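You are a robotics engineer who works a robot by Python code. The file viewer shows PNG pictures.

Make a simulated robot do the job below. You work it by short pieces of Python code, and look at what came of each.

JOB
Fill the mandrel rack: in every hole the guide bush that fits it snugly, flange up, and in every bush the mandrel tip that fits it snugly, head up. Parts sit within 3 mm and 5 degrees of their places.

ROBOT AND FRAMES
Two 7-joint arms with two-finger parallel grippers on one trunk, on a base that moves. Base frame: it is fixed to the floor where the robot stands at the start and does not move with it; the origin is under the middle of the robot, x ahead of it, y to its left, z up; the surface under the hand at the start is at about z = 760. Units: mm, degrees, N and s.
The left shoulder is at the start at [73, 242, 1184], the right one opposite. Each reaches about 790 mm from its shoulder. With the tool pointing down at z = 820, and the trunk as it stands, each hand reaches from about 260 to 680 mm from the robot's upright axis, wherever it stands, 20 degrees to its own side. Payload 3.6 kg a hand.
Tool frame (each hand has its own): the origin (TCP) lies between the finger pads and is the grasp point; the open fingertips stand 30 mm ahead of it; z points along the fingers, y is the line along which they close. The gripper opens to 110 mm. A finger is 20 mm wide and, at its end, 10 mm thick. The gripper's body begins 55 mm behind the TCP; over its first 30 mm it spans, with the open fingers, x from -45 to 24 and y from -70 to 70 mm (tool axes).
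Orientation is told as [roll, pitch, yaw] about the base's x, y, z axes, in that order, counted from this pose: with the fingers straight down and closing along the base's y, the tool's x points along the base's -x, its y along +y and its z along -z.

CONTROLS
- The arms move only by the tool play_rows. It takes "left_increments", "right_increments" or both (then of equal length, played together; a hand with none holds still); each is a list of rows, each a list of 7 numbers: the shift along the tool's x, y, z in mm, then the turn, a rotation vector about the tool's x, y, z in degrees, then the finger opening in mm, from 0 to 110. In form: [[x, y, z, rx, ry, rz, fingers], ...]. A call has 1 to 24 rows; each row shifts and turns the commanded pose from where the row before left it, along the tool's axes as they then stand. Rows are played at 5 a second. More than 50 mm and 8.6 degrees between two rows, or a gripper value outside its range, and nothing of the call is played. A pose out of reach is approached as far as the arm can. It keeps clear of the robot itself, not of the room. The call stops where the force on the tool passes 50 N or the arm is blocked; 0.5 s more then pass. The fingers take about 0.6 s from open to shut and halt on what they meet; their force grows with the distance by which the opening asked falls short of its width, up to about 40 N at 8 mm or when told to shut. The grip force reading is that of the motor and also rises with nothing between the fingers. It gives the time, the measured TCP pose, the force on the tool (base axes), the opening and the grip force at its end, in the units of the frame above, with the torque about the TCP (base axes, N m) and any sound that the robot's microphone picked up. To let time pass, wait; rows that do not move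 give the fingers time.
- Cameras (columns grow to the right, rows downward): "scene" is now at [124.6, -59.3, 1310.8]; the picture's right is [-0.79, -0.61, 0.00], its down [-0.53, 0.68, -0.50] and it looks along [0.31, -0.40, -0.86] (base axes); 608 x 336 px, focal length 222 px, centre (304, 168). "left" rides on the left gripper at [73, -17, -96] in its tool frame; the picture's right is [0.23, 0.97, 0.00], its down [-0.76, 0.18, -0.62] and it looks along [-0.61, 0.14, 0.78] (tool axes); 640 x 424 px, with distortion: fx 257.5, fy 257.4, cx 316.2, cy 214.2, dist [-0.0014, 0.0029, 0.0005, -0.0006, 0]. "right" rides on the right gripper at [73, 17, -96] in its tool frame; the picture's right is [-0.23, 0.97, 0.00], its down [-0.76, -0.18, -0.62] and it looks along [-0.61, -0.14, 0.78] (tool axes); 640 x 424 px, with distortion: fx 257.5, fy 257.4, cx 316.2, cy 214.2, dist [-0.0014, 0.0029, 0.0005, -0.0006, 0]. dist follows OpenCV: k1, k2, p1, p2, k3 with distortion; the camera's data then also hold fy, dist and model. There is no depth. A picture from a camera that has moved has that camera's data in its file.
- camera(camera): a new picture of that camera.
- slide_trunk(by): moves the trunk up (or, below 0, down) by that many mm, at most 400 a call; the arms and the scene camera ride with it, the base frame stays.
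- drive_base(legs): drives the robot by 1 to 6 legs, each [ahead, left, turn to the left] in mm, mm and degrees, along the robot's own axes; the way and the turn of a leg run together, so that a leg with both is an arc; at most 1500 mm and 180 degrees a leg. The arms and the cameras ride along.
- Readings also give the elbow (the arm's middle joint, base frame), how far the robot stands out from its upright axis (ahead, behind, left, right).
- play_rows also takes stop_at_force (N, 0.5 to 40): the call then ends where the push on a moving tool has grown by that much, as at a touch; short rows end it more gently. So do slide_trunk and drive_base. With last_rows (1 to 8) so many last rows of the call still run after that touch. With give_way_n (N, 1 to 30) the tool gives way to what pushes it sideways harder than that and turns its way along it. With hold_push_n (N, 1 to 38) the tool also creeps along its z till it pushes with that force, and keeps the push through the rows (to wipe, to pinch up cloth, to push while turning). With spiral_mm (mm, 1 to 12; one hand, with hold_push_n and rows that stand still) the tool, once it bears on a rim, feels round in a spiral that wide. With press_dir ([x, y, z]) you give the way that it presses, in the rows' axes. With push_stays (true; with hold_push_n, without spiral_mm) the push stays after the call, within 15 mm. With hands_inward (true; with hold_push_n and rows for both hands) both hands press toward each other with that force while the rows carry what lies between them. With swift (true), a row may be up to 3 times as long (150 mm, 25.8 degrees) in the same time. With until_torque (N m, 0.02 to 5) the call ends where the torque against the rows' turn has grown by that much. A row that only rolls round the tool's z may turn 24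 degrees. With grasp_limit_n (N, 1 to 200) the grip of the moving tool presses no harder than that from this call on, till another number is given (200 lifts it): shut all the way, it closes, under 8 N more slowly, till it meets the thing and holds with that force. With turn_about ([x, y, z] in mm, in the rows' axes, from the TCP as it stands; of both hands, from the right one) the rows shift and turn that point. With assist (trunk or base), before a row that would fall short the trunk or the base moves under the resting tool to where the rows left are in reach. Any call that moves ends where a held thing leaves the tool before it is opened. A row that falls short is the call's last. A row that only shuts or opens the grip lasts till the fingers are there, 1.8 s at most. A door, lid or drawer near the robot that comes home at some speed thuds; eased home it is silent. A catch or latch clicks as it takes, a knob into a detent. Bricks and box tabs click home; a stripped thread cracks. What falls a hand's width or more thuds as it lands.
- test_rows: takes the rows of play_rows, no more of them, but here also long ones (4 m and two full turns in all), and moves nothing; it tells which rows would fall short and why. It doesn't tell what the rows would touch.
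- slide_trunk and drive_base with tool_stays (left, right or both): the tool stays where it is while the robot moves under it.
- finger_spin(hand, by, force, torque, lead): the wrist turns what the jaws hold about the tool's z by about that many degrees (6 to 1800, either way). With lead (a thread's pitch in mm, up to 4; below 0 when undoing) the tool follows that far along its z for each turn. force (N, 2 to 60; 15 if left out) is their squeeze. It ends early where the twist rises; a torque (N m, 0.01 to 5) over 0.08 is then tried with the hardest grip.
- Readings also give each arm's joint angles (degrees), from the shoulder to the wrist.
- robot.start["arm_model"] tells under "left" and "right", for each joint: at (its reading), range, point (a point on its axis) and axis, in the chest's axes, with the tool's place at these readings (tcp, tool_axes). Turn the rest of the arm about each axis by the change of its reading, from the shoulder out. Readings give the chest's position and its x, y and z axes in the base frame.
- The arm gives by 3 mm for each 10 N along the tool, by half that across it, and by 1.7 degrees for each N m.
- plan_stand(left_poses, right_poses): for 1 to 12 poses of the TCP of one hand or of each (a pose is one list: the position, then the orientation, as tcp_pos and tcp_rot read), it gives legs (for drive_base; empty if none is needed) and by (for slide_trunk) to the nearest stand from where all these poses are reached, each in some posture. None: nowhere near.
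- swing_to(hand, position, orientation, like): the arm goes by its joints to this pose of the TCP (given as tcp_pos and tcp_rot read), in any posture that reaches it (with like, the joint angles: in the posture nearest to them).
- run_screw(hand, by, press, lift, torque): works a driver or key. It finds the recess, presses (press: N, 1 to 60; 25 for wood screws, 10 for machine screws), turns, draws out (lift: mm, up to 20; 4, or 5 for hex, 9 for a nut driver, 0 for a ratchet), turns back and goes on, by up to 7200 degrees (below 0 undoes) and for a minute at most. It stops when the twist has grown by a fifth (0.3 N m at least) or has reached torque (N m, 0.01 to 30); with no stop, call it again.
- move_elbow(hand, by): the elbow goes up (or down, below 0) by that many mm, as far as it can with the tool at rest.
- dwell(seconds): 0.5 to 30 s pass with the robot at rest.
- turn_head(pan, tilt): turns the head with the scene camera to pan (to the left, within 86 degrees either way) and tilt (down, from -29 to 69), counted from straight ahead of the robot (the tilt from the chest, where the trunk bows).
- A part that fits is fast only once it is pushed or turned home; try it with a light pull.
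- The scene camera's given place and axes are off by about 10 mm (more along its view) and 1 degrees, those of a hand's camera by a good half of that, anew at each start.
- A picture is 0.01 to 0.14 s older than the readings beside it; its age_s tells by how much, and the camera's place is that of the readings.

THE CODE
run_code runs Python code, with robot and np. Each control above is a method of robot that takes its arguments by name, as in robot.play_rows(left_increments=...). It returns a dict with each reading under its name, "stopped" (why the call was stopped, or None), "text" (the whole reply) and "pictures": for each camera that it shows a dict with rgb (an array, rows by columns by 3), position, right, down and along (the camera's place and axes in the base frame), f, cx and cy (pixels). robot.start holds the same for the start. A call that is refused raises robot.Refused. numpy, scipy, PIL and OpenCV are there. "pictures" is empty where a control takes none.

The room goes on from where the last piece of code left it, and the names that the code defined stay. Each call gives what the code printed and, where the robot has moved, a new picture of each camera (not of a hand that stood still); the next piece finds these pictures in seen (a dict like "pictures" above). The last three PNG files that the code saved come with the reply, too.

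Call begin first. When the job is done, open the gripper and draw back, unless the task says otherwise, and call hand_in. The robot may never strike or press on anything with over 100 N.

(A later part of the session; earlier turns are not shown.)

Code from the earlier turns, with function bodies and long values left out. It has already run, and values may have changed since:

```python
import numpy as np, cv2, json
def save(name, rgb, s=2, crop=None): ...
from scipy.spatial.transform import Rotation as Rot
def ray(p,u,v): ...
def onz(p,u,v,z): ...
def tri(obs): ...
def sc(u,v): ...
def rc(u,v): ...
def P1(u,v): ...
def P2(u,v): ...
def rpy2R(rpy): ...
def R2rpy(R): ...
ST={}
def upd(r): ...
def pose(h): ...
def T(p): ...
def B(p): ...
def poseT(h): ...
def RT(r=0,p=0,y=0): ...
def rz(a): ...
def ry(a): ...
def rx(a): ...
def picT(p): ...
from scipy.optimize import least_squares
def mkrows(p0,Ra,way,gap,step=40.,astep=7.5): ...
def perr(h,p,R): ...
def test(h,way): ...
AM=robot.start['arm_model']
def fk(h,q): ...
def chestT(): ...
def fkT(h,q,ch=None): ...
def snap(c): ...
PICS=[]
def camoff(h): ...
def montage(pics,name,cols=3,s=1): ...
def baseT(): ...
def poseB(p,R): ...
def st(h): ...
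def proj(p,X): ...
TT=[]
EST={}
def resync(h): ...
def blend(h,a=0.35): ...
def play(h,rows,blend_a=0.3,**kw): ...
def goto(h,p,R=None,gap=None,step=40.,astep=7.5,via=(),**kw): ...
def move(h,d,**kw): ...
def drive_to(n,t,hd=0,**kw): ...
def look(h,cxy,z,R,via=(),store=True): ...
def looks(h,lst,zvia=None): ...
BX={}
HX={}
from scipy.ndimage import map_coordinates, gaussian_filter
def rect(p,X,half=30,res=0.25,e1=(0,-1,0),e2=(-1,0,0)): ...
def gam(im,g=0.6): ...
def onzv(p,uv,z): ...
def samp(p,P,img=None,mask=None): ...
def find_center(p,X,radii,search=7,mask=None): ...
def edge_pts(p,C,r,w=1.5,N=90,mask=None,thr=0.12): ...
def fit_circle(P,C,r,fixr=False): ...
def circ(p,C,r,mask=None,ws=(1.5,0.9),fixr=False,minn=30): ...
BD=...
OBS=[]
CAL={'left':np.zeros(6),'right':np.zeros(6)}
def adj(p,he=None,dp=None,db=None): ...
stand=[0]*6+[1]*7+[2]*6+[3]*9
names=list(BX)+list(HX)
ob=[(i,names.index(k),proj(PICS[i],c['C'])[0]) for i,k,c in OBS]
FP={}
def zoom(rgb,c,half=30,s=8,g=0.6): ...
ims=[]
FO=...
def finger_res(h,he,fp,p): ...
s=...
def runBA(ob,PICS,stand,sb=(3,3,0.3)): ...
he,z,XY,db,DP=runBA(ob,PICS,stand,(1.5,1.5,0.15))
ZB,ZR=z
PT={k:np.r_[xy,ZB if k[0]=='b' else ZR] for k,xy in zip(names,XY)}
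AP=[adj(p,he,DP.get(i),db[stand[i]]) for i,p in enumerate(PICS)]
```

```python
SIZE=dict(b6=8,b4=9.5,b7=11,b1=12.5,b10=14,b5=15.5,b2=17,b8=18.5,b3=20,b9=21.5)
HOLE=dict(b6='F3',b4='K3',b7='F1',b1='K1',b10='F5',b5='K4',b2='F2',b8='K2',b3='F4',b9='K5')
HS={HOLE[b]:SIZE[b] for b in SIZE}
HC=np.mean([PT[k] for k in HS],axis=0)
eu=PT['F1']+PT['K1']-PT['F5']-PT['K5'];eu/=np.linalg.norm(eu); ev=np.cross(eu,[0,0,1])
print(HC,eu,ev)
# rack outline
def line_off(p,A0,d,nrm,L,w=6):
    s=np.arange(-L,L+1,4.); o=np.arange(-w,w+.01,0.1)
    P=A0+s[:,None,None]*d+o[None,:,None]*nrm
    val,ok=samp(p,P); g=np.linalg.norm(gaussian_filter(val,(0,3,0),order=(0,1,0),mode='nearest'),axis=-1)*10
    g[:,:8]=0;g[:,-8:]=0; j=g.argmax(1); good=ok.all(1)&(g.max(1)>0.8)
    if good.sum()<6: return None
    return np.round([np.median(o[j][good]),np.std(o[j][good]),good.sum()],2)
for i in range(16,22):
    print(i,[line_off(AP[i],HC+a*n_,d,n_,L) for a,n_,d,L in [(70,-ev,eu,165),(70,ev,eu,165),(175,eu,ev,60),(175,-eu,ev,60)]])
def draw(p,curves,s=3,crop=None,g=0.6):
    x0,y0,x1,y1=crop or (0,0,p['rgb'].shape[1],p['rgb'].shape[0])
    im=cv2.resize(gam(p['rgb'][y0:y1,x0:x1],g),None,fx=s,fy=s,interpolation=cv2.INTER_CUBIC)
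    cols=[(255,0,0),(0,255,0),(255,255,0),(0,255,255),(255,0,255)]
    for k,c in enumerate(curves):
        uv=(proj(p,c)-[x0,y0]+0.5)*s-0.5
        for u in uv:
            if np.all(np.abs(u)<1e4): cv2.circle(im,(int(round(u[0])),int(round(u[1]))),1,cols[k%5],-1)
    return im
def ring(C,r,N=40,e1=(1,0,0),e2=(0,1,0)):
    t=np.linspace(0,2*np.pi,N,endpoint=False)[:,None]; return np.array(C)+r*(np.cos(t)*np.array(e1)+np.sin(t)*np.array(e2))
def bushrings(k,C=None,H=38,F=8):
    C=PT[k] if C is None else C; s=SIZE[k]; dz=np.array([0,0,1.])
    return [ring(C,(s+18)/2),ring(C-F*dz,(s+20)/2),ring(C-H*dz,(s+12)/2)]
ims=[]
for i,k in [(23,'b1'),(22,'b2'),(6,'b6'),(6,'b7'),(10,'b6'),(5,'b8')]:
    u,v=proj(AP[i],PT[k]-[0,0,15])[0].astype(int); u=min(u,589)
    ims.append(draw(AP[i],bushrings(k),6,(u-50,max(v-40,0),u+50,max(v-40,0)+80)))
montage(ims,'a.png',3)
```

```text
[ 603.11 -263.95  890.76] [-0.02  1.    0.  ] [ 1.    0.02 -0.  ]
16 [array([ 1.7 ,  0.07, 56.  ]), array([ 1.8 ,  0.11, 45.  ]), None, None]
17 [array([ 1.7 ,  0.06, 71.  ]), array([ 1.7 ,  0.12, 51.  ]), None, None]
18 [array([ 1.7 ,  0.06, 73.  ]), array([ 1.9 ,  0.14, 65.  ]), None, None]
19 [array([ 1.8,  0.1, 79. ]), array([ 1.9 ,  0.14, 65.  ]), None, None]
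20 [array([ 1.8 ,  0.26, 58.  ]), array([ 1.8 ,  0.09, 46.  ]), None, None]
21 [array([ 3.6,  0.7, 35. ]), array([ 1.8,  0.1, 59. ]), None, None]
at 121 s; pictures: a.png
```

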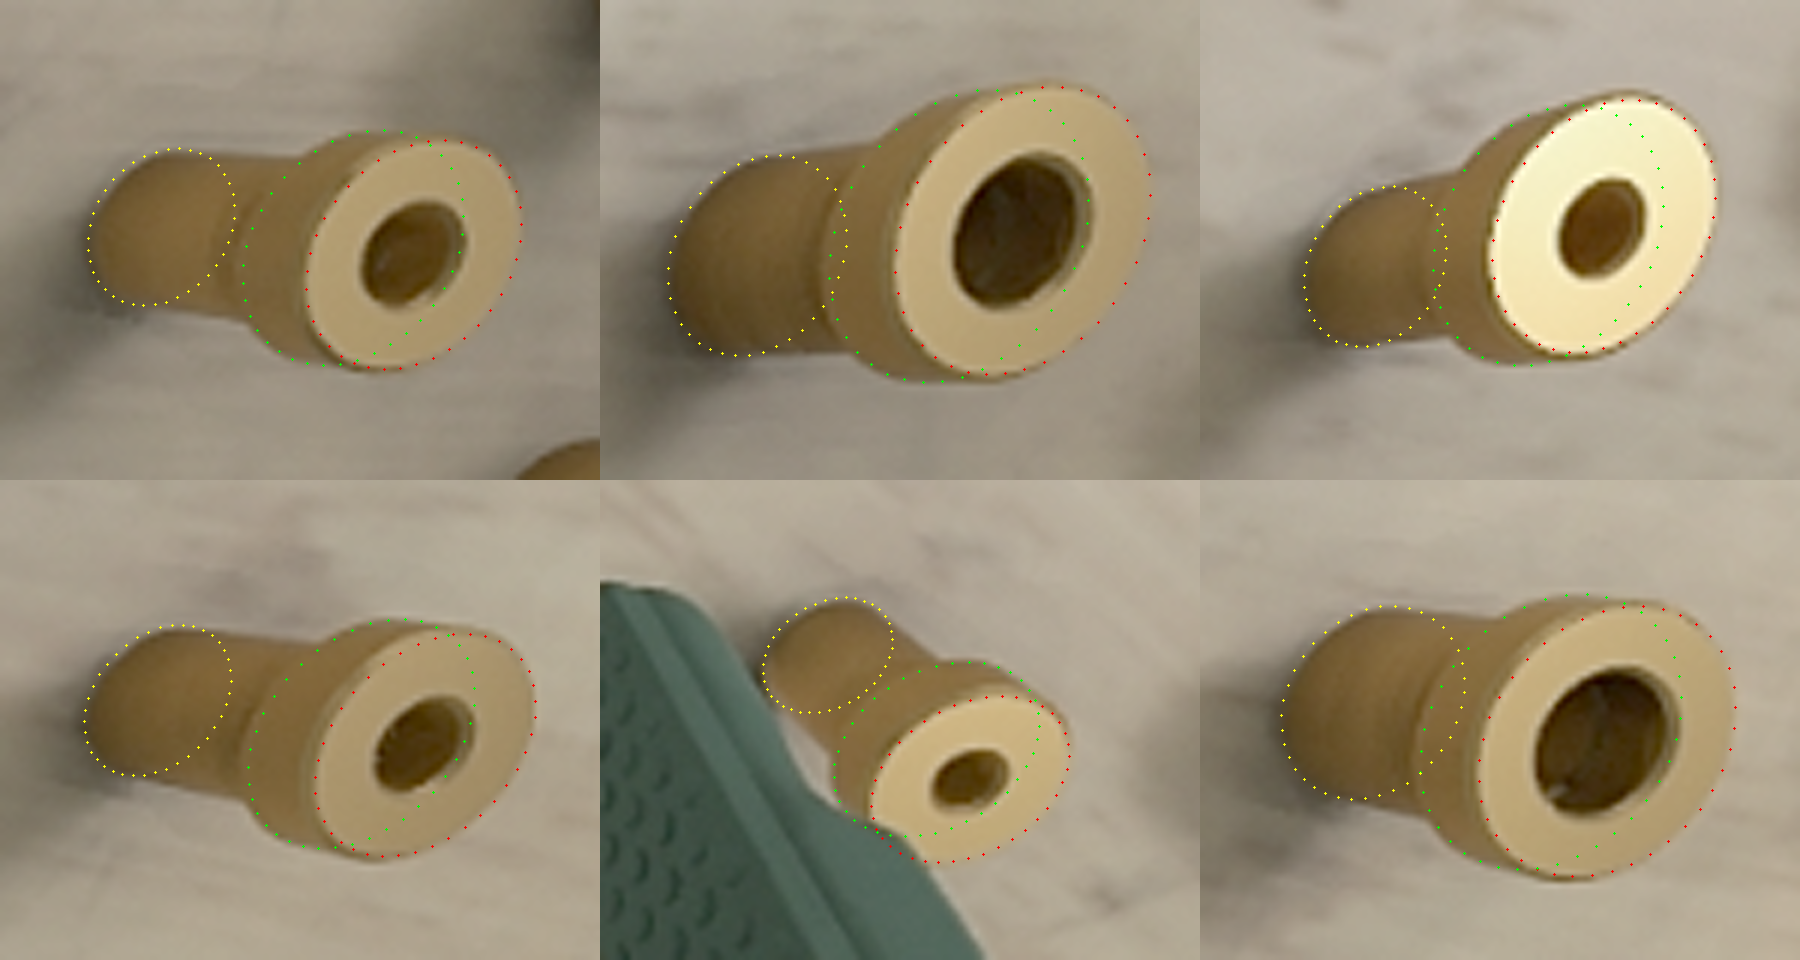

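```python
for i in range(16,22):
    print(i,[line_off(AP[i],HC+a*n_,d,n_,L,12) for a,n_,d,L in [(180,eu,ev,60),(180,-eu,ev,60)]])
def box(x,y,z): return np.array([(a,b,c) for a in x for b in y for c in z],float)
def hull_mask(m,p,P,val=0,dil=2):
    Pc=(P-p['position'])@p['along']
    P=P[Pc>5]
    if len(P)<3: return
    uv=np.clip(proj(p,P),-3000,3000); hh=cv2.convexHull(np.round(uv).astype(np.int32))
    cv2.fillConvexPoly(m,hh,val); cv2.polylines(m,[hh],True,val,2*dil+1)
BODY={'left':[(0,276),(14,277),(545,341),(556,346),(615,424),(0,424)],'right':[(0,424),(10,392),(84,300),(540,232),(628,322),(640,340),(640,424)]}
def handmask(p,gap):
    """p: calibrated picture"""
    m=np.ones((424,640),np.uint8); cv2.fillPoly(m,[np.array(BODY[p['cam']],np.int32)],0)
    for s in(-1,1):
        for b in (box((-10,10),(s*(gap/2+0.5),s*(gap/2+11.5)),(30.5,-60)),box((-10,10),(s*(gap/2+0.5),s*(gap/2+17)),(5,-60)),box((-13,13),(s*(gap/2+0.5),s*(gap/2+19)),(-44,-60))):
            hull_mask(m,p,p['tcp']+b@p['R'].T)
    return m
def edge_search(img,uv,nrm,w,mask,thr,sig=0.7):
    o=np.arange(-w-2,w+2.01,0.25)
    tan=np.c_[-nrm[:,1],nrm[:,0]]
    val=0
    for k in(-1,0,1):
        U=(uv+k*tan)[:,None,:]+o[None,:,None]*nrm[:,None,:]
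        val=val+cv2.remap(img,U[...,0].astype(np.float32),U[...,1].astype(np.float32),cv2.INTER_CUBIC)/3
    U=uv[:,None,:]+o[None,4:-4,None]*nrm[:,None,:]
    ok=(cv2.remap(mask,U[...,0].astype(np.float32),U[...,1].astype(np.float32),cv2.INTER_NEAREST,borderValue=0)>0).all(1)
    g=np.linalg.norm(gaussian_filter(val,(0,sig*4,0),order=(0,1,0),mode='nearest'),axis=-1)*4
    gg=g.copy(); gg[:,:8]=0;gg[:,-8:]=0
    j=gg.argmax(1); i=np.arange(len(j))
    good=ok&(j>8)&(j<len(o)-9)&(g[i,j]>thr)
    a,b,c=g[i,np.maximum(j-1,0)],g[i,j],g[i,np.minimum(j+1,len(o)-1)]
    d=0.5*(a-c)/np.where(np.abs(a-2*b+c)>1e-9,a-2*b+c,-1e-9)
    return uv+nrm*(o[j]+0.25*np.clip(d,-1,1))[:,None],good
def track(p,model,x0,sig,mask,ws=(6,3,1.5),thr=0.15,spx=0.5,esig=0.7):
    """model(x)-> (picture, points, tangents). Prior x0 +- sig"""
    img=np.sqrt(p['rgb'].astype(np.float32)); x=np.array(x0,float); x0=x.copy(); sig=np.array(sig,float)
    for w in ws:
        q,P,Tn=model(x); uv=proj(q,P); t=proj(q,P+0.1*Tn)-uv; t/=np.linalg.norm(t,axis=1)[:,None]+1e-12
        front=((P-q['position'])@q['along']>20)&(uv[:,0]>3)&(uv[:,0]<636)&(uv[:,1]>3)&(uv[:,1]<420)
        uv=np.where(front[:,None],uv,0); nrm=np.c_[-t[:,1],t[:,0]]
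        e,good=edge_search(img,uv,nrm,w,mask,thr,esig); good&=front
        if good.sum()<8: return x,dict(n=0,rms=9,e=e[good],sd=sig)
        def f(x):
            q,P,_=model(x); r=((proj(q,P[good])-e[good])*nrm[good]).sum(1)/spx
            c=max(0.6,w/3)/spx*0.6
            return np.r_[np.sign(r)*c*np.sqrt(np.log1p((r/c)**2)),(x-x0)/sig]
        s=least_squares(f,x,x_scale=sig); x=s.x
    q,P,_=model(x); r=((proj(q,P[good])-e[good])*nrm[good]).sum(1)
    return x,dict(n=int((np.abs(r)<0.7).sum()),N=int(good.sum()),rms=round(float(np.sqrt(np.mean(np.minimum(r*r,1)))),2),e=e[good],sd=np.sqrt(np.diag(np.linalg.inv(s.jac.T@s.jac))))
def ringT(C,r,N=48,e1=(1,0,0),e2=(0,1,0),a0=0,a1=360):
    t=np.radians(np.linspace(a0,a1,N,endpoint=False))[:,None]; e1=np.array(e1,float);e2=np.array(e2,float)
    return np.array(C)+r*(np.cos(t)*e1+np.sin(t)*e2), -np.sin(t)*e1+np.cos(t)*e2
def lineT(A0,A1,N):
    A0=np.array(A0,float);A1=np.array(A1,float); d=(A1-A0)/np.linalg.norm(A1-A0)
    return A0+np.linspace(0,1,N)[:,None]*(A1-A0),np.tile(d,(N,1))
def cat(L): return np.vstack([l[0] for l in L]),np.vstack([l[1] for l in L])
# reach test
def ik(h,p,R,q0,ch=None,w0=0.02):
    lo,hi=np.array(AM[h]['range']).T
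    def f(q):
        a,b,_=fkT(h,q,ch); return np.r_[a-p,np.degrees(Rot.from_matrix(b@R.T).as_rotvec())*3,(q-q0)*w0]
    s=least_squares(f,np.clip(q0,lo+3,hi-3),bounds=(lo+2,hi-2)); return s.x,np.linalg.norm(s.fun[:6])
def chest_at(n,t,hd):
    n0,t0,h0=baseT(); c,C=chestT(); D=rz(hd-h0)
    return np.array([n,t,0])+D@(c-[n0,t0,0]),D@C
ch=chest_at(-20,-210,-35); q0=np.array([95,45,-104,85,135,-100,90.])
for b in SIZE:
    qa,ea=ik('left',PT[b]+[0,0,22],RT(0,0,-15),q0,ch); qb,eb=ik('left',PT[HOLE[b]]+[0,0,31],RT(0,0,-15),q0,ch)
    print(b,np.round(qa),round(ea,1),HOLE[b],np.round(qb),round(eb,1))
```

```text
16 [array([ 4.4,  0.1, 31. ]), None]
17 [array([ 4.4,  1.5, 31. ]), None]
18 [array([ 4.6 ,  1.58, 30.  ]), array([4.5 , 0.16, 7.  ])]
19 [array([4.75, 0.12, 8.  ]), array([ 4.6,  0.1, 21. ])]
20 [array([ 4.5 ,  1.85, 31.  ]), array([ 4.6 ,  0.08, 21.  ])]
21 [None, array([ 4.7 ,  0.08, 27.  ])]
b6 [  89.  124. -125.  127.   82.  -62.   46.] 0.0 F3 [  97.   52. -102.   96.  116.  -93.   92.] 0.0
b4 [  84.  102. -128.  142.   65.  -68.   91.] 1.9 K3 [  97.   47. -101.   76.  120.  -93.   77.] 0.0
b7 [  95.  126. -123.  108.   97.  -65.   23.] 0.0 F1 [  97.   76. -101.  109.  113.  -93.   81.] 0.0
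b1 [  78.   60. -106.  129.   84.  -85.  121.] 0.0 K1 [  96.   69. -100.   89.  117.  -93.   68.] 0.0
b10 [  82.   71. -103.   63.  119.  -73.   31.] 0.0 F5 [  97.   26. -102.   69.  121.  -93.   91.] 0.0
b5 [  86.   94. -115.  122.   87.  -68.   73.] 0.0 K4 [  96.   34. -101.   63.  122.  -94.   77.] 0.0
b2 [  74.   74. -112.  142.   72.  -83.  121.] 0.0 F2 [  97.   64. -101.  104.  114.  -93.   88.] 0.0
b8 [  90.  141. -127.  119.   89.  -59.   18.] 0.0 K2 [  96.   58. -100.   84.  118.  -93.   74.] 0.0
b3 [  81.   78. -110.  128.   84.  -76.   98.] 0.0 F4 [  98.   40. -102.   85.  118.  -93.   93.] 0.0
b9 [  86.   87. -111.   86.  110.  -67.   37.] 0.0 K5 [  95.   18. -102.   42.  126.  -95.   72.] 0.0
at 121 s; pictures: none, as the robot has not moved
```

```python
EZ=np.array([0,0,1.])
STATE={b:'table' for b in SIZE}; TIPIN={}
BH,BF=38.3,9.0
def rack_occl(cam,P):
    s=np.linspace(0.02,0.97,30)[None,:,None]; X=cam+(P[:,None,:]-cam)*s-HC
    return ((np.abs(X@eu)<186)&(np.abs(X@ev)<73)&(X[...,2]<-1)).any(1)
def scene_feats(cam):
    L=[]
    for b,s in SIZE.items():
        k=HOLE[b]
        if STATE[b]=='table':
            if np.linalg.norm(PT[b]-cam)<380: L+=[ringT(PT[b],(s+18.1)/2,36),ringT(PT[b],(s+2.3)/2,24)]
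        if STATE[b]=='rack':
            C=PT[k]+BF*EZ; L.append(ringT(C,(s+18.1)/2,24))
            if k not in TIPIN: L.append(ringT(C,(s+2.3)/2,24))
        else: L.append(ringT(PT[k],(s+12.35)/2,40))
    c=[HC+a*184.6*eu+b_*71.8*ev for a,b_ in[(-1,-1),(1,-1),(1,1),(-1,1)]]
    L+=[lineT(c[0],c[1],90),lineT(c[1],c[2],50),lineT(c[2],c[3],90),lineT(c[3],c[0],50)]
    P,Tn=cat(L); d=cam-P; dist=np.linalg.norm(d,axis=1)
    keep=~rack_occl(cam,P)&(d[:,2]/dist>0.3)&(dist<450)
    return P[keep],Tn[keep]
def cyl(C0,C1,r):
    a=(C1-C0)/np.linalg.norm(C1-C0); e1=np.cross(a,[0.3,0.9,0.1]);e1/=np.linalg.norm(e1);e2=np.cross(a,e1)
    return np.vstack([ring(C0,r,24,e1,e2),ring(C1,r,24,e1,e2)])
HELD={'left':None,'right':None}   # list of (C0,C1,r) in the tool frame
def fullmask(q,h):
    m=handmask(q,ST[h+'_finger_gap'])
    for C0,C1,r in (HELD[h] or []): hull_mask(m,q,q['tcp']+cyl(np.array(C0,float),np.array(C1,float),r+1)@q['R'].T)
    return m
def locate(h,p=None,setest=True,feats=None,sig=(2,2,2,.15,.15,.15),quiet=False,ws=(6,3,1.5),xmask=None):
    if p is None:
        upd(robot.dwell(seconds=0.5)); p=snap(h)
    q=adj(p); m=fullmask(q,h)
    if xmask: xmask(m,q)
    P,Tn=feats if feats is not None else scene_feats(q['position'])
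    x,info=track(p,lambda x:(adj(p,None,x),P,Tn),np.zeros(6),sig,m,ws=ws,esig=0.7 if h=='left' else 1.0,thr=0.15 if h=='left' else 0.1)
    q=adj(p,None,x); q['raw']=p; q['info']=info; q['mask']=m
    if not quiet: print('loc',h,x,'n',info['n'],'/',info.get('N'),'rms',info['rms'],'vs est',q['tcp']-EST[h][0])
    if setest and info['n']>25: EST[h]=(q['tcp'].copy(),q['R'].copy())
    return q
def showloc(q,name='a.png',extra=(),s=2.5,crop=None):
    P,_=scene_feats(q['position']); P=P[(P-q['position'])@q['along']>20]
    save(name,draw(q,[P]+list(extra),s,crop),1)
goto('left',[430,-330,1030],RT(0,0,-20))
drive_to(-30,-70,-28)
RP=RT(0,0,-20)
b='b2'
goto('left',PT[b]+[0,0,70],RP,gap=SIZE[b]+20+26,via=[(PT[b]+[0,0,215],RP)])
print(ST['left_joint angles'])
q=locate('left'); showloc(q)
```

```text
base [-31.93 -73.41 -28.1 ]
  off left [-4.15 -2.69  1.81]
[106.3, 30.1, -125.2, 124.8, 96.7, -71.6, 124.0]
loc left [ 0.16 -0.22 -0.92  0.17  0.02 -0.1 ] n 120 / 159 rms 0.52 vs est [ 0.24 -0.4  -1.32]
at 128 s; pictures: scene, right, left, a.png
```

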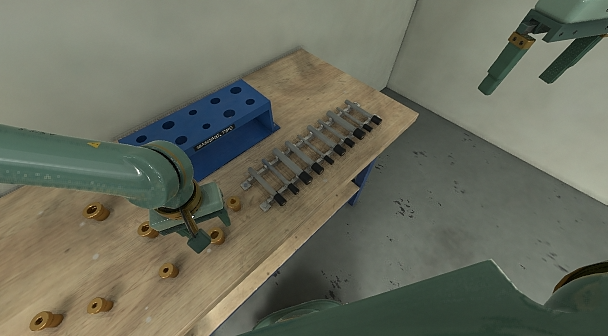

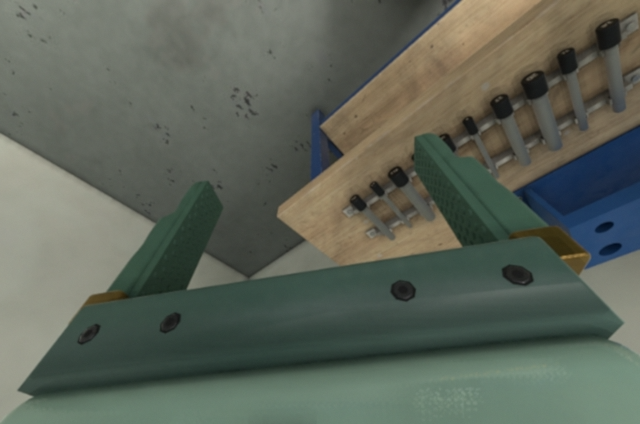

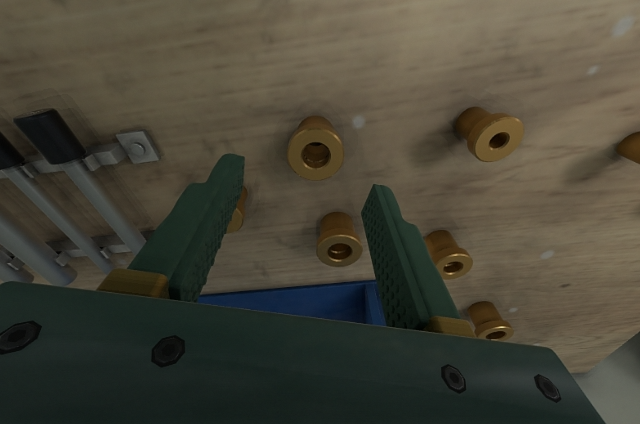

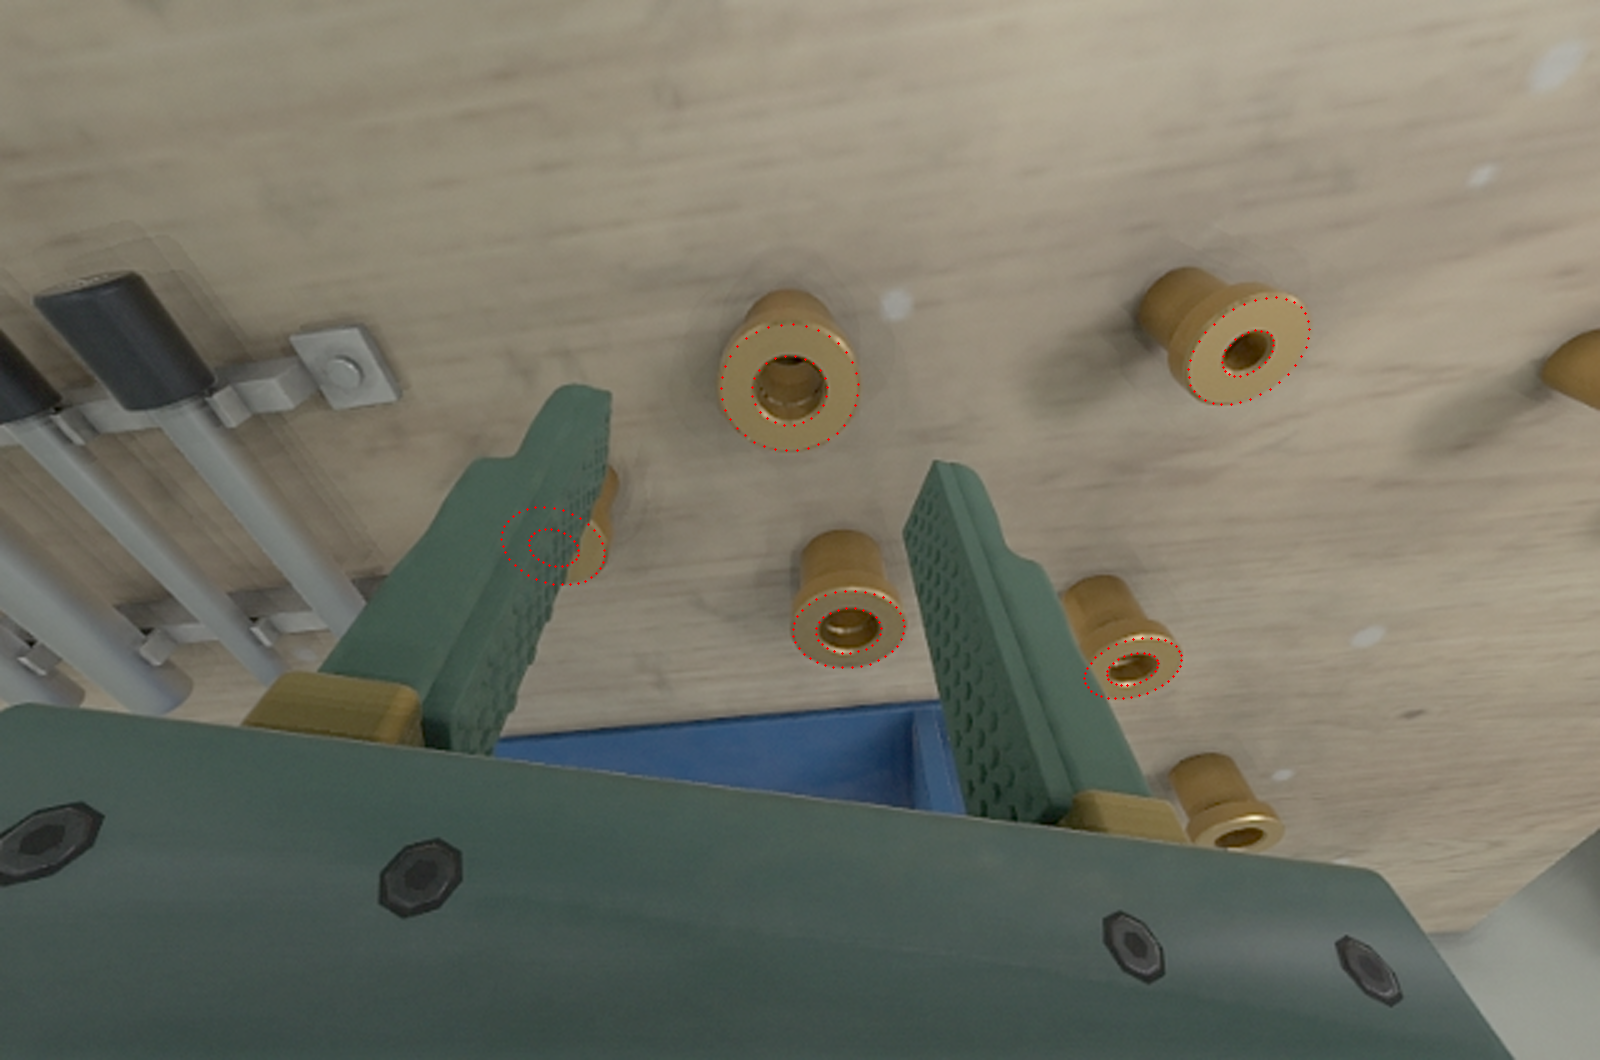

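```python
GZ=22.3
def bush_model_tool(s,x,cam):
    """x: top centre (3) and tilt about tool x,y (deg); all in tool frame"""
    Rb=Rot.from_rotvec(np.radians([x[3],x[4],0])).as_matrix(); C=np.array(x[:3])
    c=Rb.T@(cam-C); a=np.degrees(np.arctan2(c[1],c[0])); D=np.hypot(c[0],c[1])
    ro=(s+12)/2; half=np.degrees(np.arccos(ro/D))
    L=[ringT([0,0,0],(s+18.1)/2,48),ringT([0,0,0],(s+2.3)/2,32),ringT([0,0,BH-0.6],ro,20,a0=a-65,a1=a+72)]
    for sg in(-1,1):
        e=ro*np.array([np.cos(np.radians(a+sg*half)),np.sin(np.radians(a+sg*half)),0]); L.append(lineT(e+[0,0,22],e+[0,0,BH-3],8))
    P,Tn=cat(L); return C+P@Rb.T,Tn@Rb.T
def held_bush(h,b,p=None,x0=None,sig=(1.5,0.5,0.7,0.5,0.7)):
    if p is None:
        upd(robot.dwell(seconds=0.5)); p=snap(h)
    q=adj(p); cam=q['R'].T@(q['position']-q['tcp']); m=handmask(q,ST[h+'_finger_gap'])
    def model(x):
        P,Tn=bush_model_tool(SIZE[b],x,cam); return q,q['tcp']+P@q['R'].T,Tn@q['R'].T
    if x0 is None: x0=[0,0,GZ,0,0]
    x,info=track(p,model,x0,sig,m,ws=(4,2.5,1.5))
    print('held',b,x,'n',info['n'],info.get('N'),'rms',info['rms'],'sd',info['sd'])
    im=draw(q,[model(x)[1]],7,(250,115,370,245))
    return x,im
def grab_bush(b,R):
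    h='left'
    goto(h,PT[b]+[0,0,GZ+12],R,blend_a=0)
    q=locate(h)
    goto(h,PT[b]+[0,0,GZ],R,blend_a=0)
    r=play(h,[[0,0,0,0,0,0,0]],blend_a=0,grasp_limit_n=30)
    print('gap',ST['left_finger_gap'],'want',SIZE[b]+20,'grip',ST['left_grip_force'],'F',ST['left_ft_force'])
    q=locate(h,setest=False)
    x0=np.r_[q['R'].T@(PT[b]-q['tcp']),0,0]; print('by scene',x0)
    x0[1]=0
    STATE[b]='hand'
    move(h,[0,0,15],step=10); move(h,[0,0,45])
    x,im=held_bush(h,b,x0=x0)
    s=SIZE[b]; HELD[h]=[(x[:3],x[:3]+[0,0,BF],(s+20)/2),(x[:3],x[:3]+[0,0,BH],(s+12)/2)]
    print('gap',ST['left_finger_gap'],'F',ST['left_ft_force'])
    return x,im
xb,im=grab_bush('b2',RP); save('a.png',im,1)
```

```text
loc left [ 0.16  0.81 -1.84  0.1   0.08 -0.  ] n 118 / 138 rms 0.43 vs est [ 1.32  2.85 -4.03]
gap 35.9 want 37 grip 27.9 F [-0.4, 0.5, 0.4]
loc left [ 1.11 -0.23 -1.72 -0.27  0.05  0.02] n 116 / 151 rms 0.52 vs est [-0.86  0.22  2.39]
by scene [-0.78  0.2  24.69  0.    0.  ]
  off left [ 0.8  -0.8   5.61]
held b2 [-0.64 -2.18 25.01 -0.35 -0.89] n 75 80 rms 0.36 sd [0.16 0.09 0.27 0.19 0.17]
gap 35.9 F [0.5, -0.1, -1.6]
at 134 s; pictures: scene, left, a.png
```

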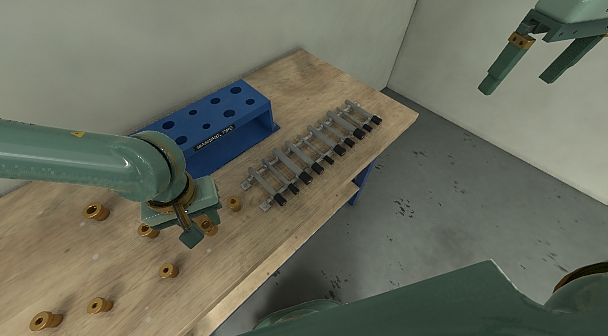

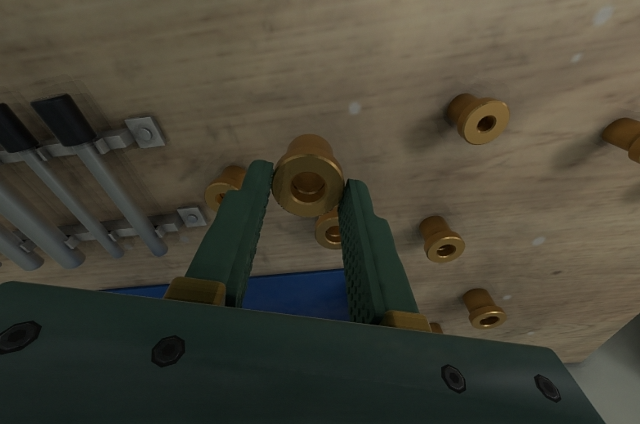

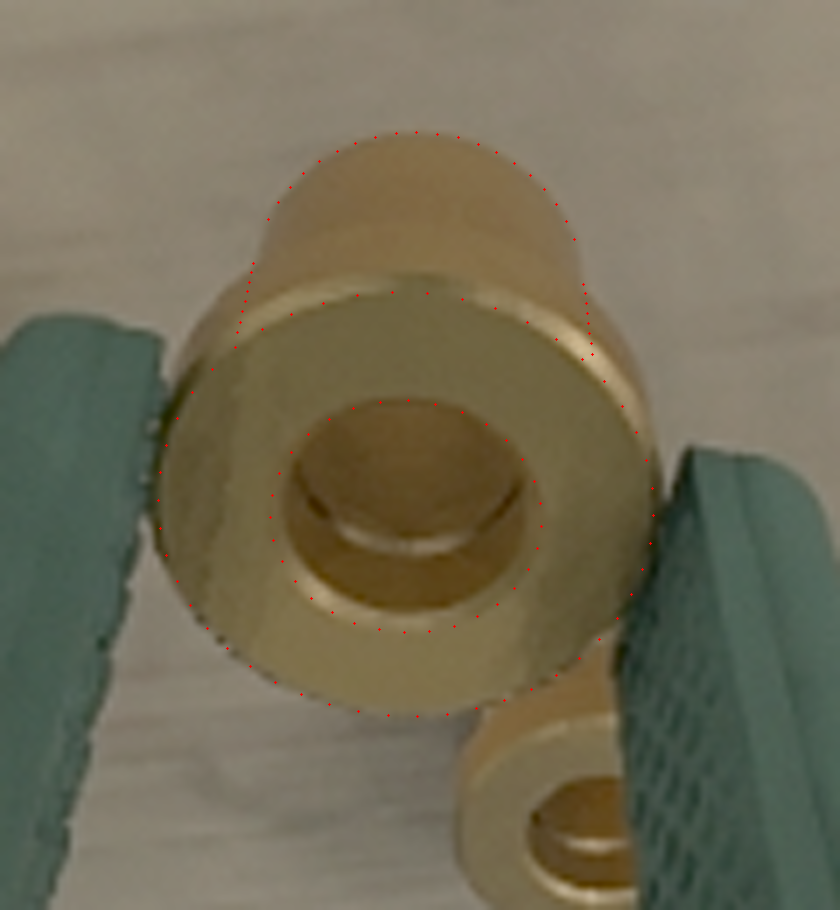

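```python
def rel(p):
    M=np.c_[p['right'],p['down'],p['along']]
    return p['R'].T@(p['position']-p['tcp']), p['R'].T@M
O=np.array([rel(p)[0] for p in PICS+TT+list(FP.values())]); print(O.mean(0),O.std(0)); print(O[:45])
Ms=[rel(p)[1] for p in PICS+TT]; Mm=Rot.from_matrix(Ms).mean().as_matrix(); print(Mm.T)
print(np.degrees([Rot.from_matrix(M@Mm.T).as_rotvec() for M in Ms]).std(0))
for q in TT[1:]:
    print(q['cmd'],TT[0]['R'].T@(q['tcp']-TT[0]['tcp']),TT[0]['R'].T@(q['position']-TT[0]['position']))
for i in range(3):
    upd(robot.dwell(seconds=0.5)); p=snap('left'); print(p['tcp'],p['position'],rel(p)[0], fkT('left',ST['left_joint angles'])[0])
```

```text
[ 72.67 -17.8  -95.91] [1.01 0.95 0.82]
[[ 72.96 -18.3  -97.05]
 [ 73.2  -18.33 -96.86]
 [ 71.69 -18.6  -96.53]
 [ 71.96 -18.38 -96.07]
 [ 72.19 -18.45 -96.08]
 [ 72.6  -19.65 -97.63]
 [ 72.2  -16.33 -94.84]
 [ 71.57 -18.67 -96.84]
 [ 73.15 -17.15 -96.38]
 [ 72.45 -17.45 -95.75]
 [ 73.97 -17.29 -95.93]
 [ 71.18 -17.98 -96.7 ]
 [ 73.24 -17.64 -95.52]
 [ 73.4  -17.37 -95.9 ]
 [ 72.15 -18.2  -96.44]
 [ 73.76 -18.69 -94.39]
 [ 71.72 -19.31 -95.41]
 [ 72.04 -18.09 -97.22]
 [ 71.7  -18.62 -96.73]
 [ 71.97 -18.66 -97.42]
 [ 75.   -17.71 -95.99]
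 [ 71.98 -16.55 -96.08]
 [ 70.58 -19.05 -95.29]
 [ 72.24 -18.22 -95.58]
 [ 72.07 -17.43 -96.85]
 [ 73.64 -17.52 -94.95]
 [ 72.43 -17.46 -95.79]
 [ 72.33 -18.04 -95.84]
 [ 71.18 -17.98 -96.7 ]
 [ 71.75 -15.48 -96.13]
 [ 71.69 -15.35 -96.14]
 [ 72.65 -19.34 -95.57]
 [ 73.94 -17.92 -94.4 ]
 [ 74.07 -17.87 -94.36]
 [ 72.63 -19.19 -96.93]
 [ 73.28 -17.01 -95.51]
 [ 71.76 -17.11 -94.99]
 [ 71.08 -18.09 -95.27]
 [ 73.33 -17.75 -96.84]
 [ 73.24 -17.64 -95.52]
 [ 74.06 -18.74 -95.3 ]
 [ 74.12 -16.52 -95.1 ]
 [ 74.12 -16.52 -95.2 ]
 [ 74.28 -16.69 -95.14]
 [ 73.44 -16.87 -94.94]]
[[ 0.23  0.97 -0.  ]
 [-0.76  0.18 -0.62]
 [-0.61  0.14  0.78]]
[0.09 0.07 0.07]
[0. 1. 0.] [-0.68  0.47  1.16] [-0.14  2.89  1.72]
[0. 2. 0.] [-0.71  0.37  1.15] [-0.23  2.93  1.7 ]
[0. 3. 0.] [-1.56  3.11 -0.11] [-0.12  1.67  1.  ]
[0. 2. 0.] [-2.23  1.63  0.02] [0.5  1.61 2.31]
[0. 1. 0.] [-2.31  1.67 -0.  ] [0.54 1.7  2.32]
[1. 1. 0.] [-0.44  2.58  0.71] [0.98 1.29 0.47]
[2. 1. 0.] [ 0.4   0.61 -0.1 ] [2.47 1.5  1.08]
[0. 1. 0.] [-2.17  0.31  1.07] [-1.62  1.1   2.77]
[0. 1. 2.] [-1.65  0.92  2.56] [-1.74  0.8   3.98]
[0. 1. 0.] [-2.81  0.2   0.38] [-0.69  0.36  0.23]
[ 0. 21.  0.] [-3.02 21.91  1.15] [-0.99 22.17  2.32]
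[0. 1. 0.] [-2.23  2.48  2.2 ] [0.62 1.64 3.59]
[ 347.88 -126.92  885.  ] [ 273.54 -119.64  980.2 ] [ 71.98 -18.71 -95.45] [ 347.8  -126.63  885.63]
[ 347.88 -126.92  885.  ] [ 273.54 -119.64  980.2 ] [ 71.98 -18.71 -95.45] [ 347.71 -126.67  885.63]
[ 347.88 -126.92  885.  ] [ 273.54 -119.64  980.2 ] [ 71.98 -18.71 -95.45] [ 347.71 -126.67  885.63]
at 135 s; pictures: scene
```

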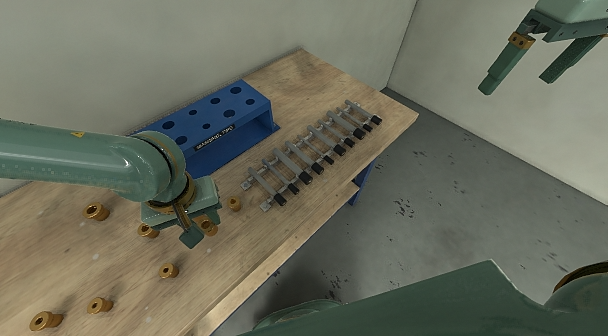

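```python
def ortho(M):
    U,_,V=np.linalg.svd(M); return U@V
NOM={'left':(np.array([72.8,-17.3,-96.]),Mm),'right':(np.array([72.8,17.3,-96.]),np.diag([1,-1,1.])@Mm@np.diag([-1,1,1.]))}
print(NOM['right'][1].T)
def fuse(p):
    if p.get('fused') or p['cam']=='scene': return p
    q=dict(p); o,Mn=NOM[p['cam']]
    M=ortho(np.c_[p['right'],p['down'],p['along']]); R2=M@Mn.T
    R=Rot.from_matrix([p['R'],R2]).mean().as_matrix()
    tcp=0.5*(p['tcp']+p['position']-R@o)
    q['R']=R;q['tcp']=tcp;q['position']=tcp+R@o;q['right'],q['down'],q['along']=(R@Mn).T;q['fused']=True
    return q
def snap(c):
    r=robot.camera(camera=c); p=picT(r['pictures'][c]); p['cam']=c
    if c!='scene':
        p['tcp'],p['R']=poseT(c); p['gap']=ST[c+'_finger_gap']
    return fuse(p)
PICS=[fuse(p) for p in PICS]; FP={k:fuse(p) for k,p in FP.items()}
he,z,XY,db,DP=runBA(ob,PICS,stand,(1.0,1.0,0.1))
CAL['left']=he.copy(); ZB,ZR=z
PT={k:np.r_[xy,ZB if k[0]=='b' else ZR] for k,xy in zip(names,XY)}
AP=[adj(p,he,DP.get(i),db[stand[i]]) for i,p in enumerate(PICS)]
HC=np.mean([PT[k] for k in HS],axis=0)
eu=PT['F1']+PT['K1']-PT['F5']-PT['K5'];eu/=np.linalg.norm(eu); ev=np.cross(eu,[0,0,1])
for k in names: print(k,PT[k], np.round([(PT[k]-HC)@eu,(PT[k]-HC)@ev],2) if k in HS else '')
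for i in range(16,21):
    print(i,[line_off(AP[i],HC+a*n_,d,n_,L,4) for a,n_,d,L in [(71.8,-ev,eu,165),(71.8,ev,eu,165),(184.6,eu,ev,60),(184.6,-eu,ev,60)]])
xb,im=held_bush('left','b2',x0=[0,0,24,0,0],sig=(2,1,2,0.5,0.7)); save('a.png',im,1)
```

```text
[[-0.23  0.97  0.  ]
 [-0.76 -0.18 -0.62]
 [-0.61 -0.14  0.78]]
he [-2.52  5.18 12.72 -0.05  0.35 -0.27] +- [0.31 0.14 0.65 0.04 0.07 0.07]
z [797.42 890.21] [0.79 1.09]
db [[-0.09  0.14 -0.08]
 [ 0.08 -0.1  -0.04]
 [ 0.07  0.05  0.07]
 [-0.06 -0.09  0.05]] fing [ 9.75  1.   29.91]
dp rms [0.37 0.39 0.39 0.03 0.02 0.04] px rms 0.11995937159805775
b7 [426.95 203.47 797.42] 
b6 [382.22 118.86 797.42] 
b8 [327.5  213.39 797.42] 
b4 [349.28 -10.44 797.42] 
b5 [469.75 -13.91 797.42] 
b3 [ 436.56 -115.43  797.42] 
b2 [ 345.57 -124.76  797.42] 
b1 [ 388.22 -202.68  797.42] 
b9 [606.03  64.6  797.42] 
b10 [684.26  18.93 797.42] 
F1 [ 563.46 -123.38  890.21] [139.85 -35.95]
F2 [ 564.53 -193.28  890.21] [ 69.94 -35.95]
F3 [ 565.6  -263.17  890.21] [  0.04 -35.95]
F4 [ 566.68 -333.12  890.21] [-69.91 -35.95]
F5 [ 567.69 -403.06  890.21] [-139.86  -36.01]
K1 [ 635.35 -122.27  890.21] [139.86  35.95]
K2 [ 636.44 -192.16  890.21] [69.96 35.97]
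K3 [ 637.47 -262.1   890.21] [ 0.01 35.93]
K4 [ 638.56 -332.06  890.21] [-69.96  35.95]
K5 [ 639.71 -402.02  890.21] [-139.93   36.01]
16 [array([ 0.  ,  0.08, 56.  ]), array([ 0.1 ,  0.12, 45.  ]), array([ 0.1 ,  0.09, 31.  ]), None]
17 [array([ 0.  ,  0.05, 71.  ]), array([ 0.  ,  0.11, 51.  ]), array([ 0.  ,  0.12, 31.  ]), None]
18 [array([ 0.  ,  0.06, 74.  ]), array([ 0.1 ,  0.13, 65.  ]), array([ 0.1 ,  0.11, 30.  ]), array([0.1 , 0.13, 8.  ])]
19 [array([ 0. ,  0.1, 79. ]), array([ 0.2 ,  0.14, 65.  ]), array([ 0.4 ,  0.12, 10.  ]), array([ 0.1 ,  0.11, 22.  ])]
20 [array([ 0.1 ,  0.42, 58.  ]), array([ 0.1,  0.1, 47. ]), array([ 0.1 ,  0.83, 31.  ]), array([ 0.1 ,  0.09, 22.  ])]
held b2 [ 1.68 -0.07 25.31 -0.58 -0.77] n 74 82 rms 0.38 sd [0.16 0.09 0.29 0.19 0.16]
at 136 s; pictures: scene, a.png
```

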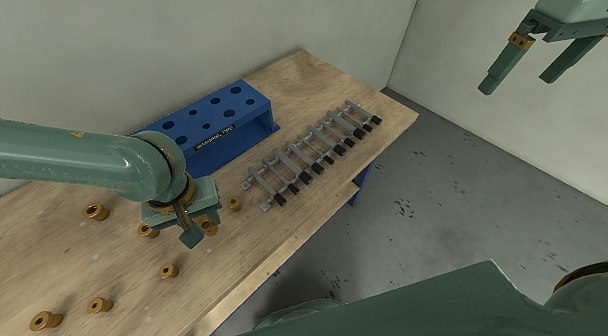

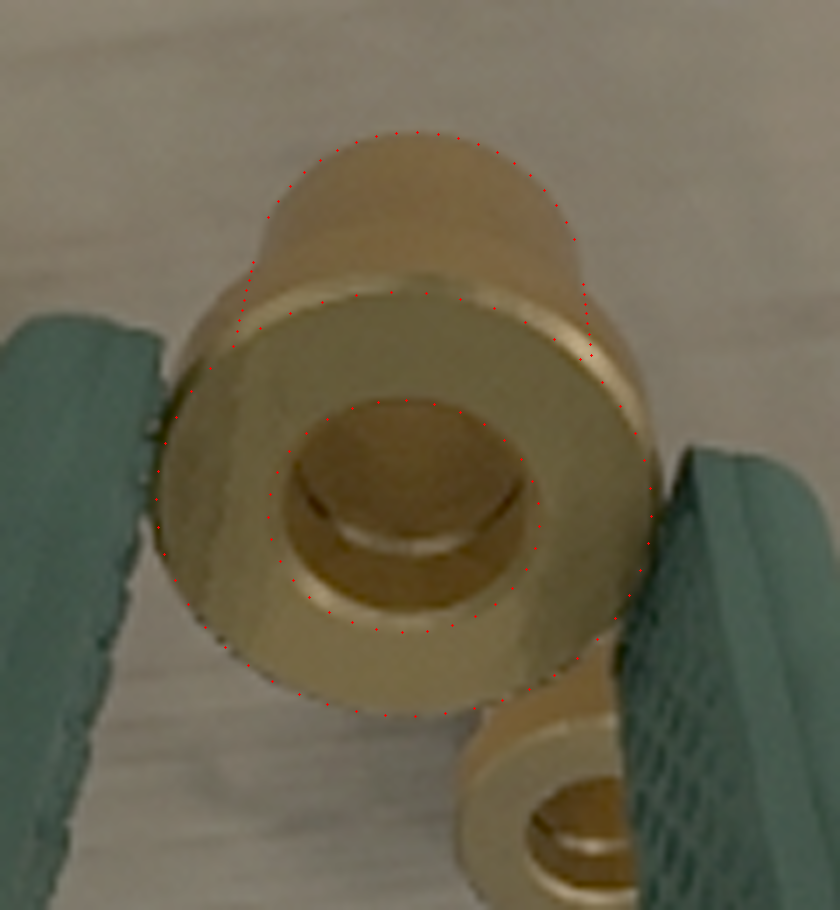

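```python
h='left'; b='b2'
HELD[h]=[(xb[:3],xb[:3]+[0,0,BF],37/2),(xb[:3],xb[:3]+[0,0,BH],29/2)]
q=locate(h)
tgt=PT[b]-RP@xb[:3]
goto(h,tgt+[0,0,20],RP,blend_a=0); q=locate(h)
goto(h,tgt+[0,0,6],RP,blend_a=0); q=locate(h)
goto(h,tgt+[0,0,2],RP,blend_a=0); q=locate(h)
r=goto(h,tgt+[0,0,-2],RP,step=1,stop_at_force=2); print(r['stopped'],ST['left_ft_force']); q=locate(h); print('bush top',q['tcp']+q['R']@xb[:3],PT[b])
play(h,[[0,0,0,0,0,0,50]],blend_a=0); HELD[h]=None; STATE[b]='table'
q=locate(h); showloc(q)
```

```text
loc left [ 0.06 -0.16 -0.47 -0.02  0.06  0.06] n 94 / 123 rms 0.53 vs est [ 0.13 -0.88 -1.03]
loc left [ 0.82 -0.12 -0.21 -0.06  0.09  0.08] n 102 / 131 rms 0.51 vs est [ 0.53  2.44 -1.07]
loc left [-0.09 -0.19 -0.97 -0.03  0.11  0.06] n 94 / 117 rms 0.48 vs est [-1.76 -0.98 -0.17]
loc left [ 0.47 -0.48 -0.03 -0.01  0.11  0.02] n 102 / 125 rms 0.48 vs est [ 1.55 -0.78  0.27]
STOPPED left stopped in row 5 (left hand): the force on the tool changed by as much as was asked; the commanded pose now lies on the row's line, as far along as the tool got
stopped in row 5 (left hand): the force on the tool changed by as much as was asked; the commanded pose now lies on the row's line, as far along as the tool got [0.3, 0.2, -1.7]
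loc left [ 0.24  0.46 -0.86 -0.07  0.12  0.17] n 97 / 121 rms 0.5 vs est [ 0.26 -0.57 -0.42]
bush top [ 346.66 -125.96  797.67] [ 345.57 -124.76  797.42]
loc left [-0.97  0.47 -1.45  0.07 -0.23 -0.44] n 129 / 171 rms 0.53 vs est [-1.32  0.1  -0.32]
at 143 s; pictures: scene, left, a.png
```

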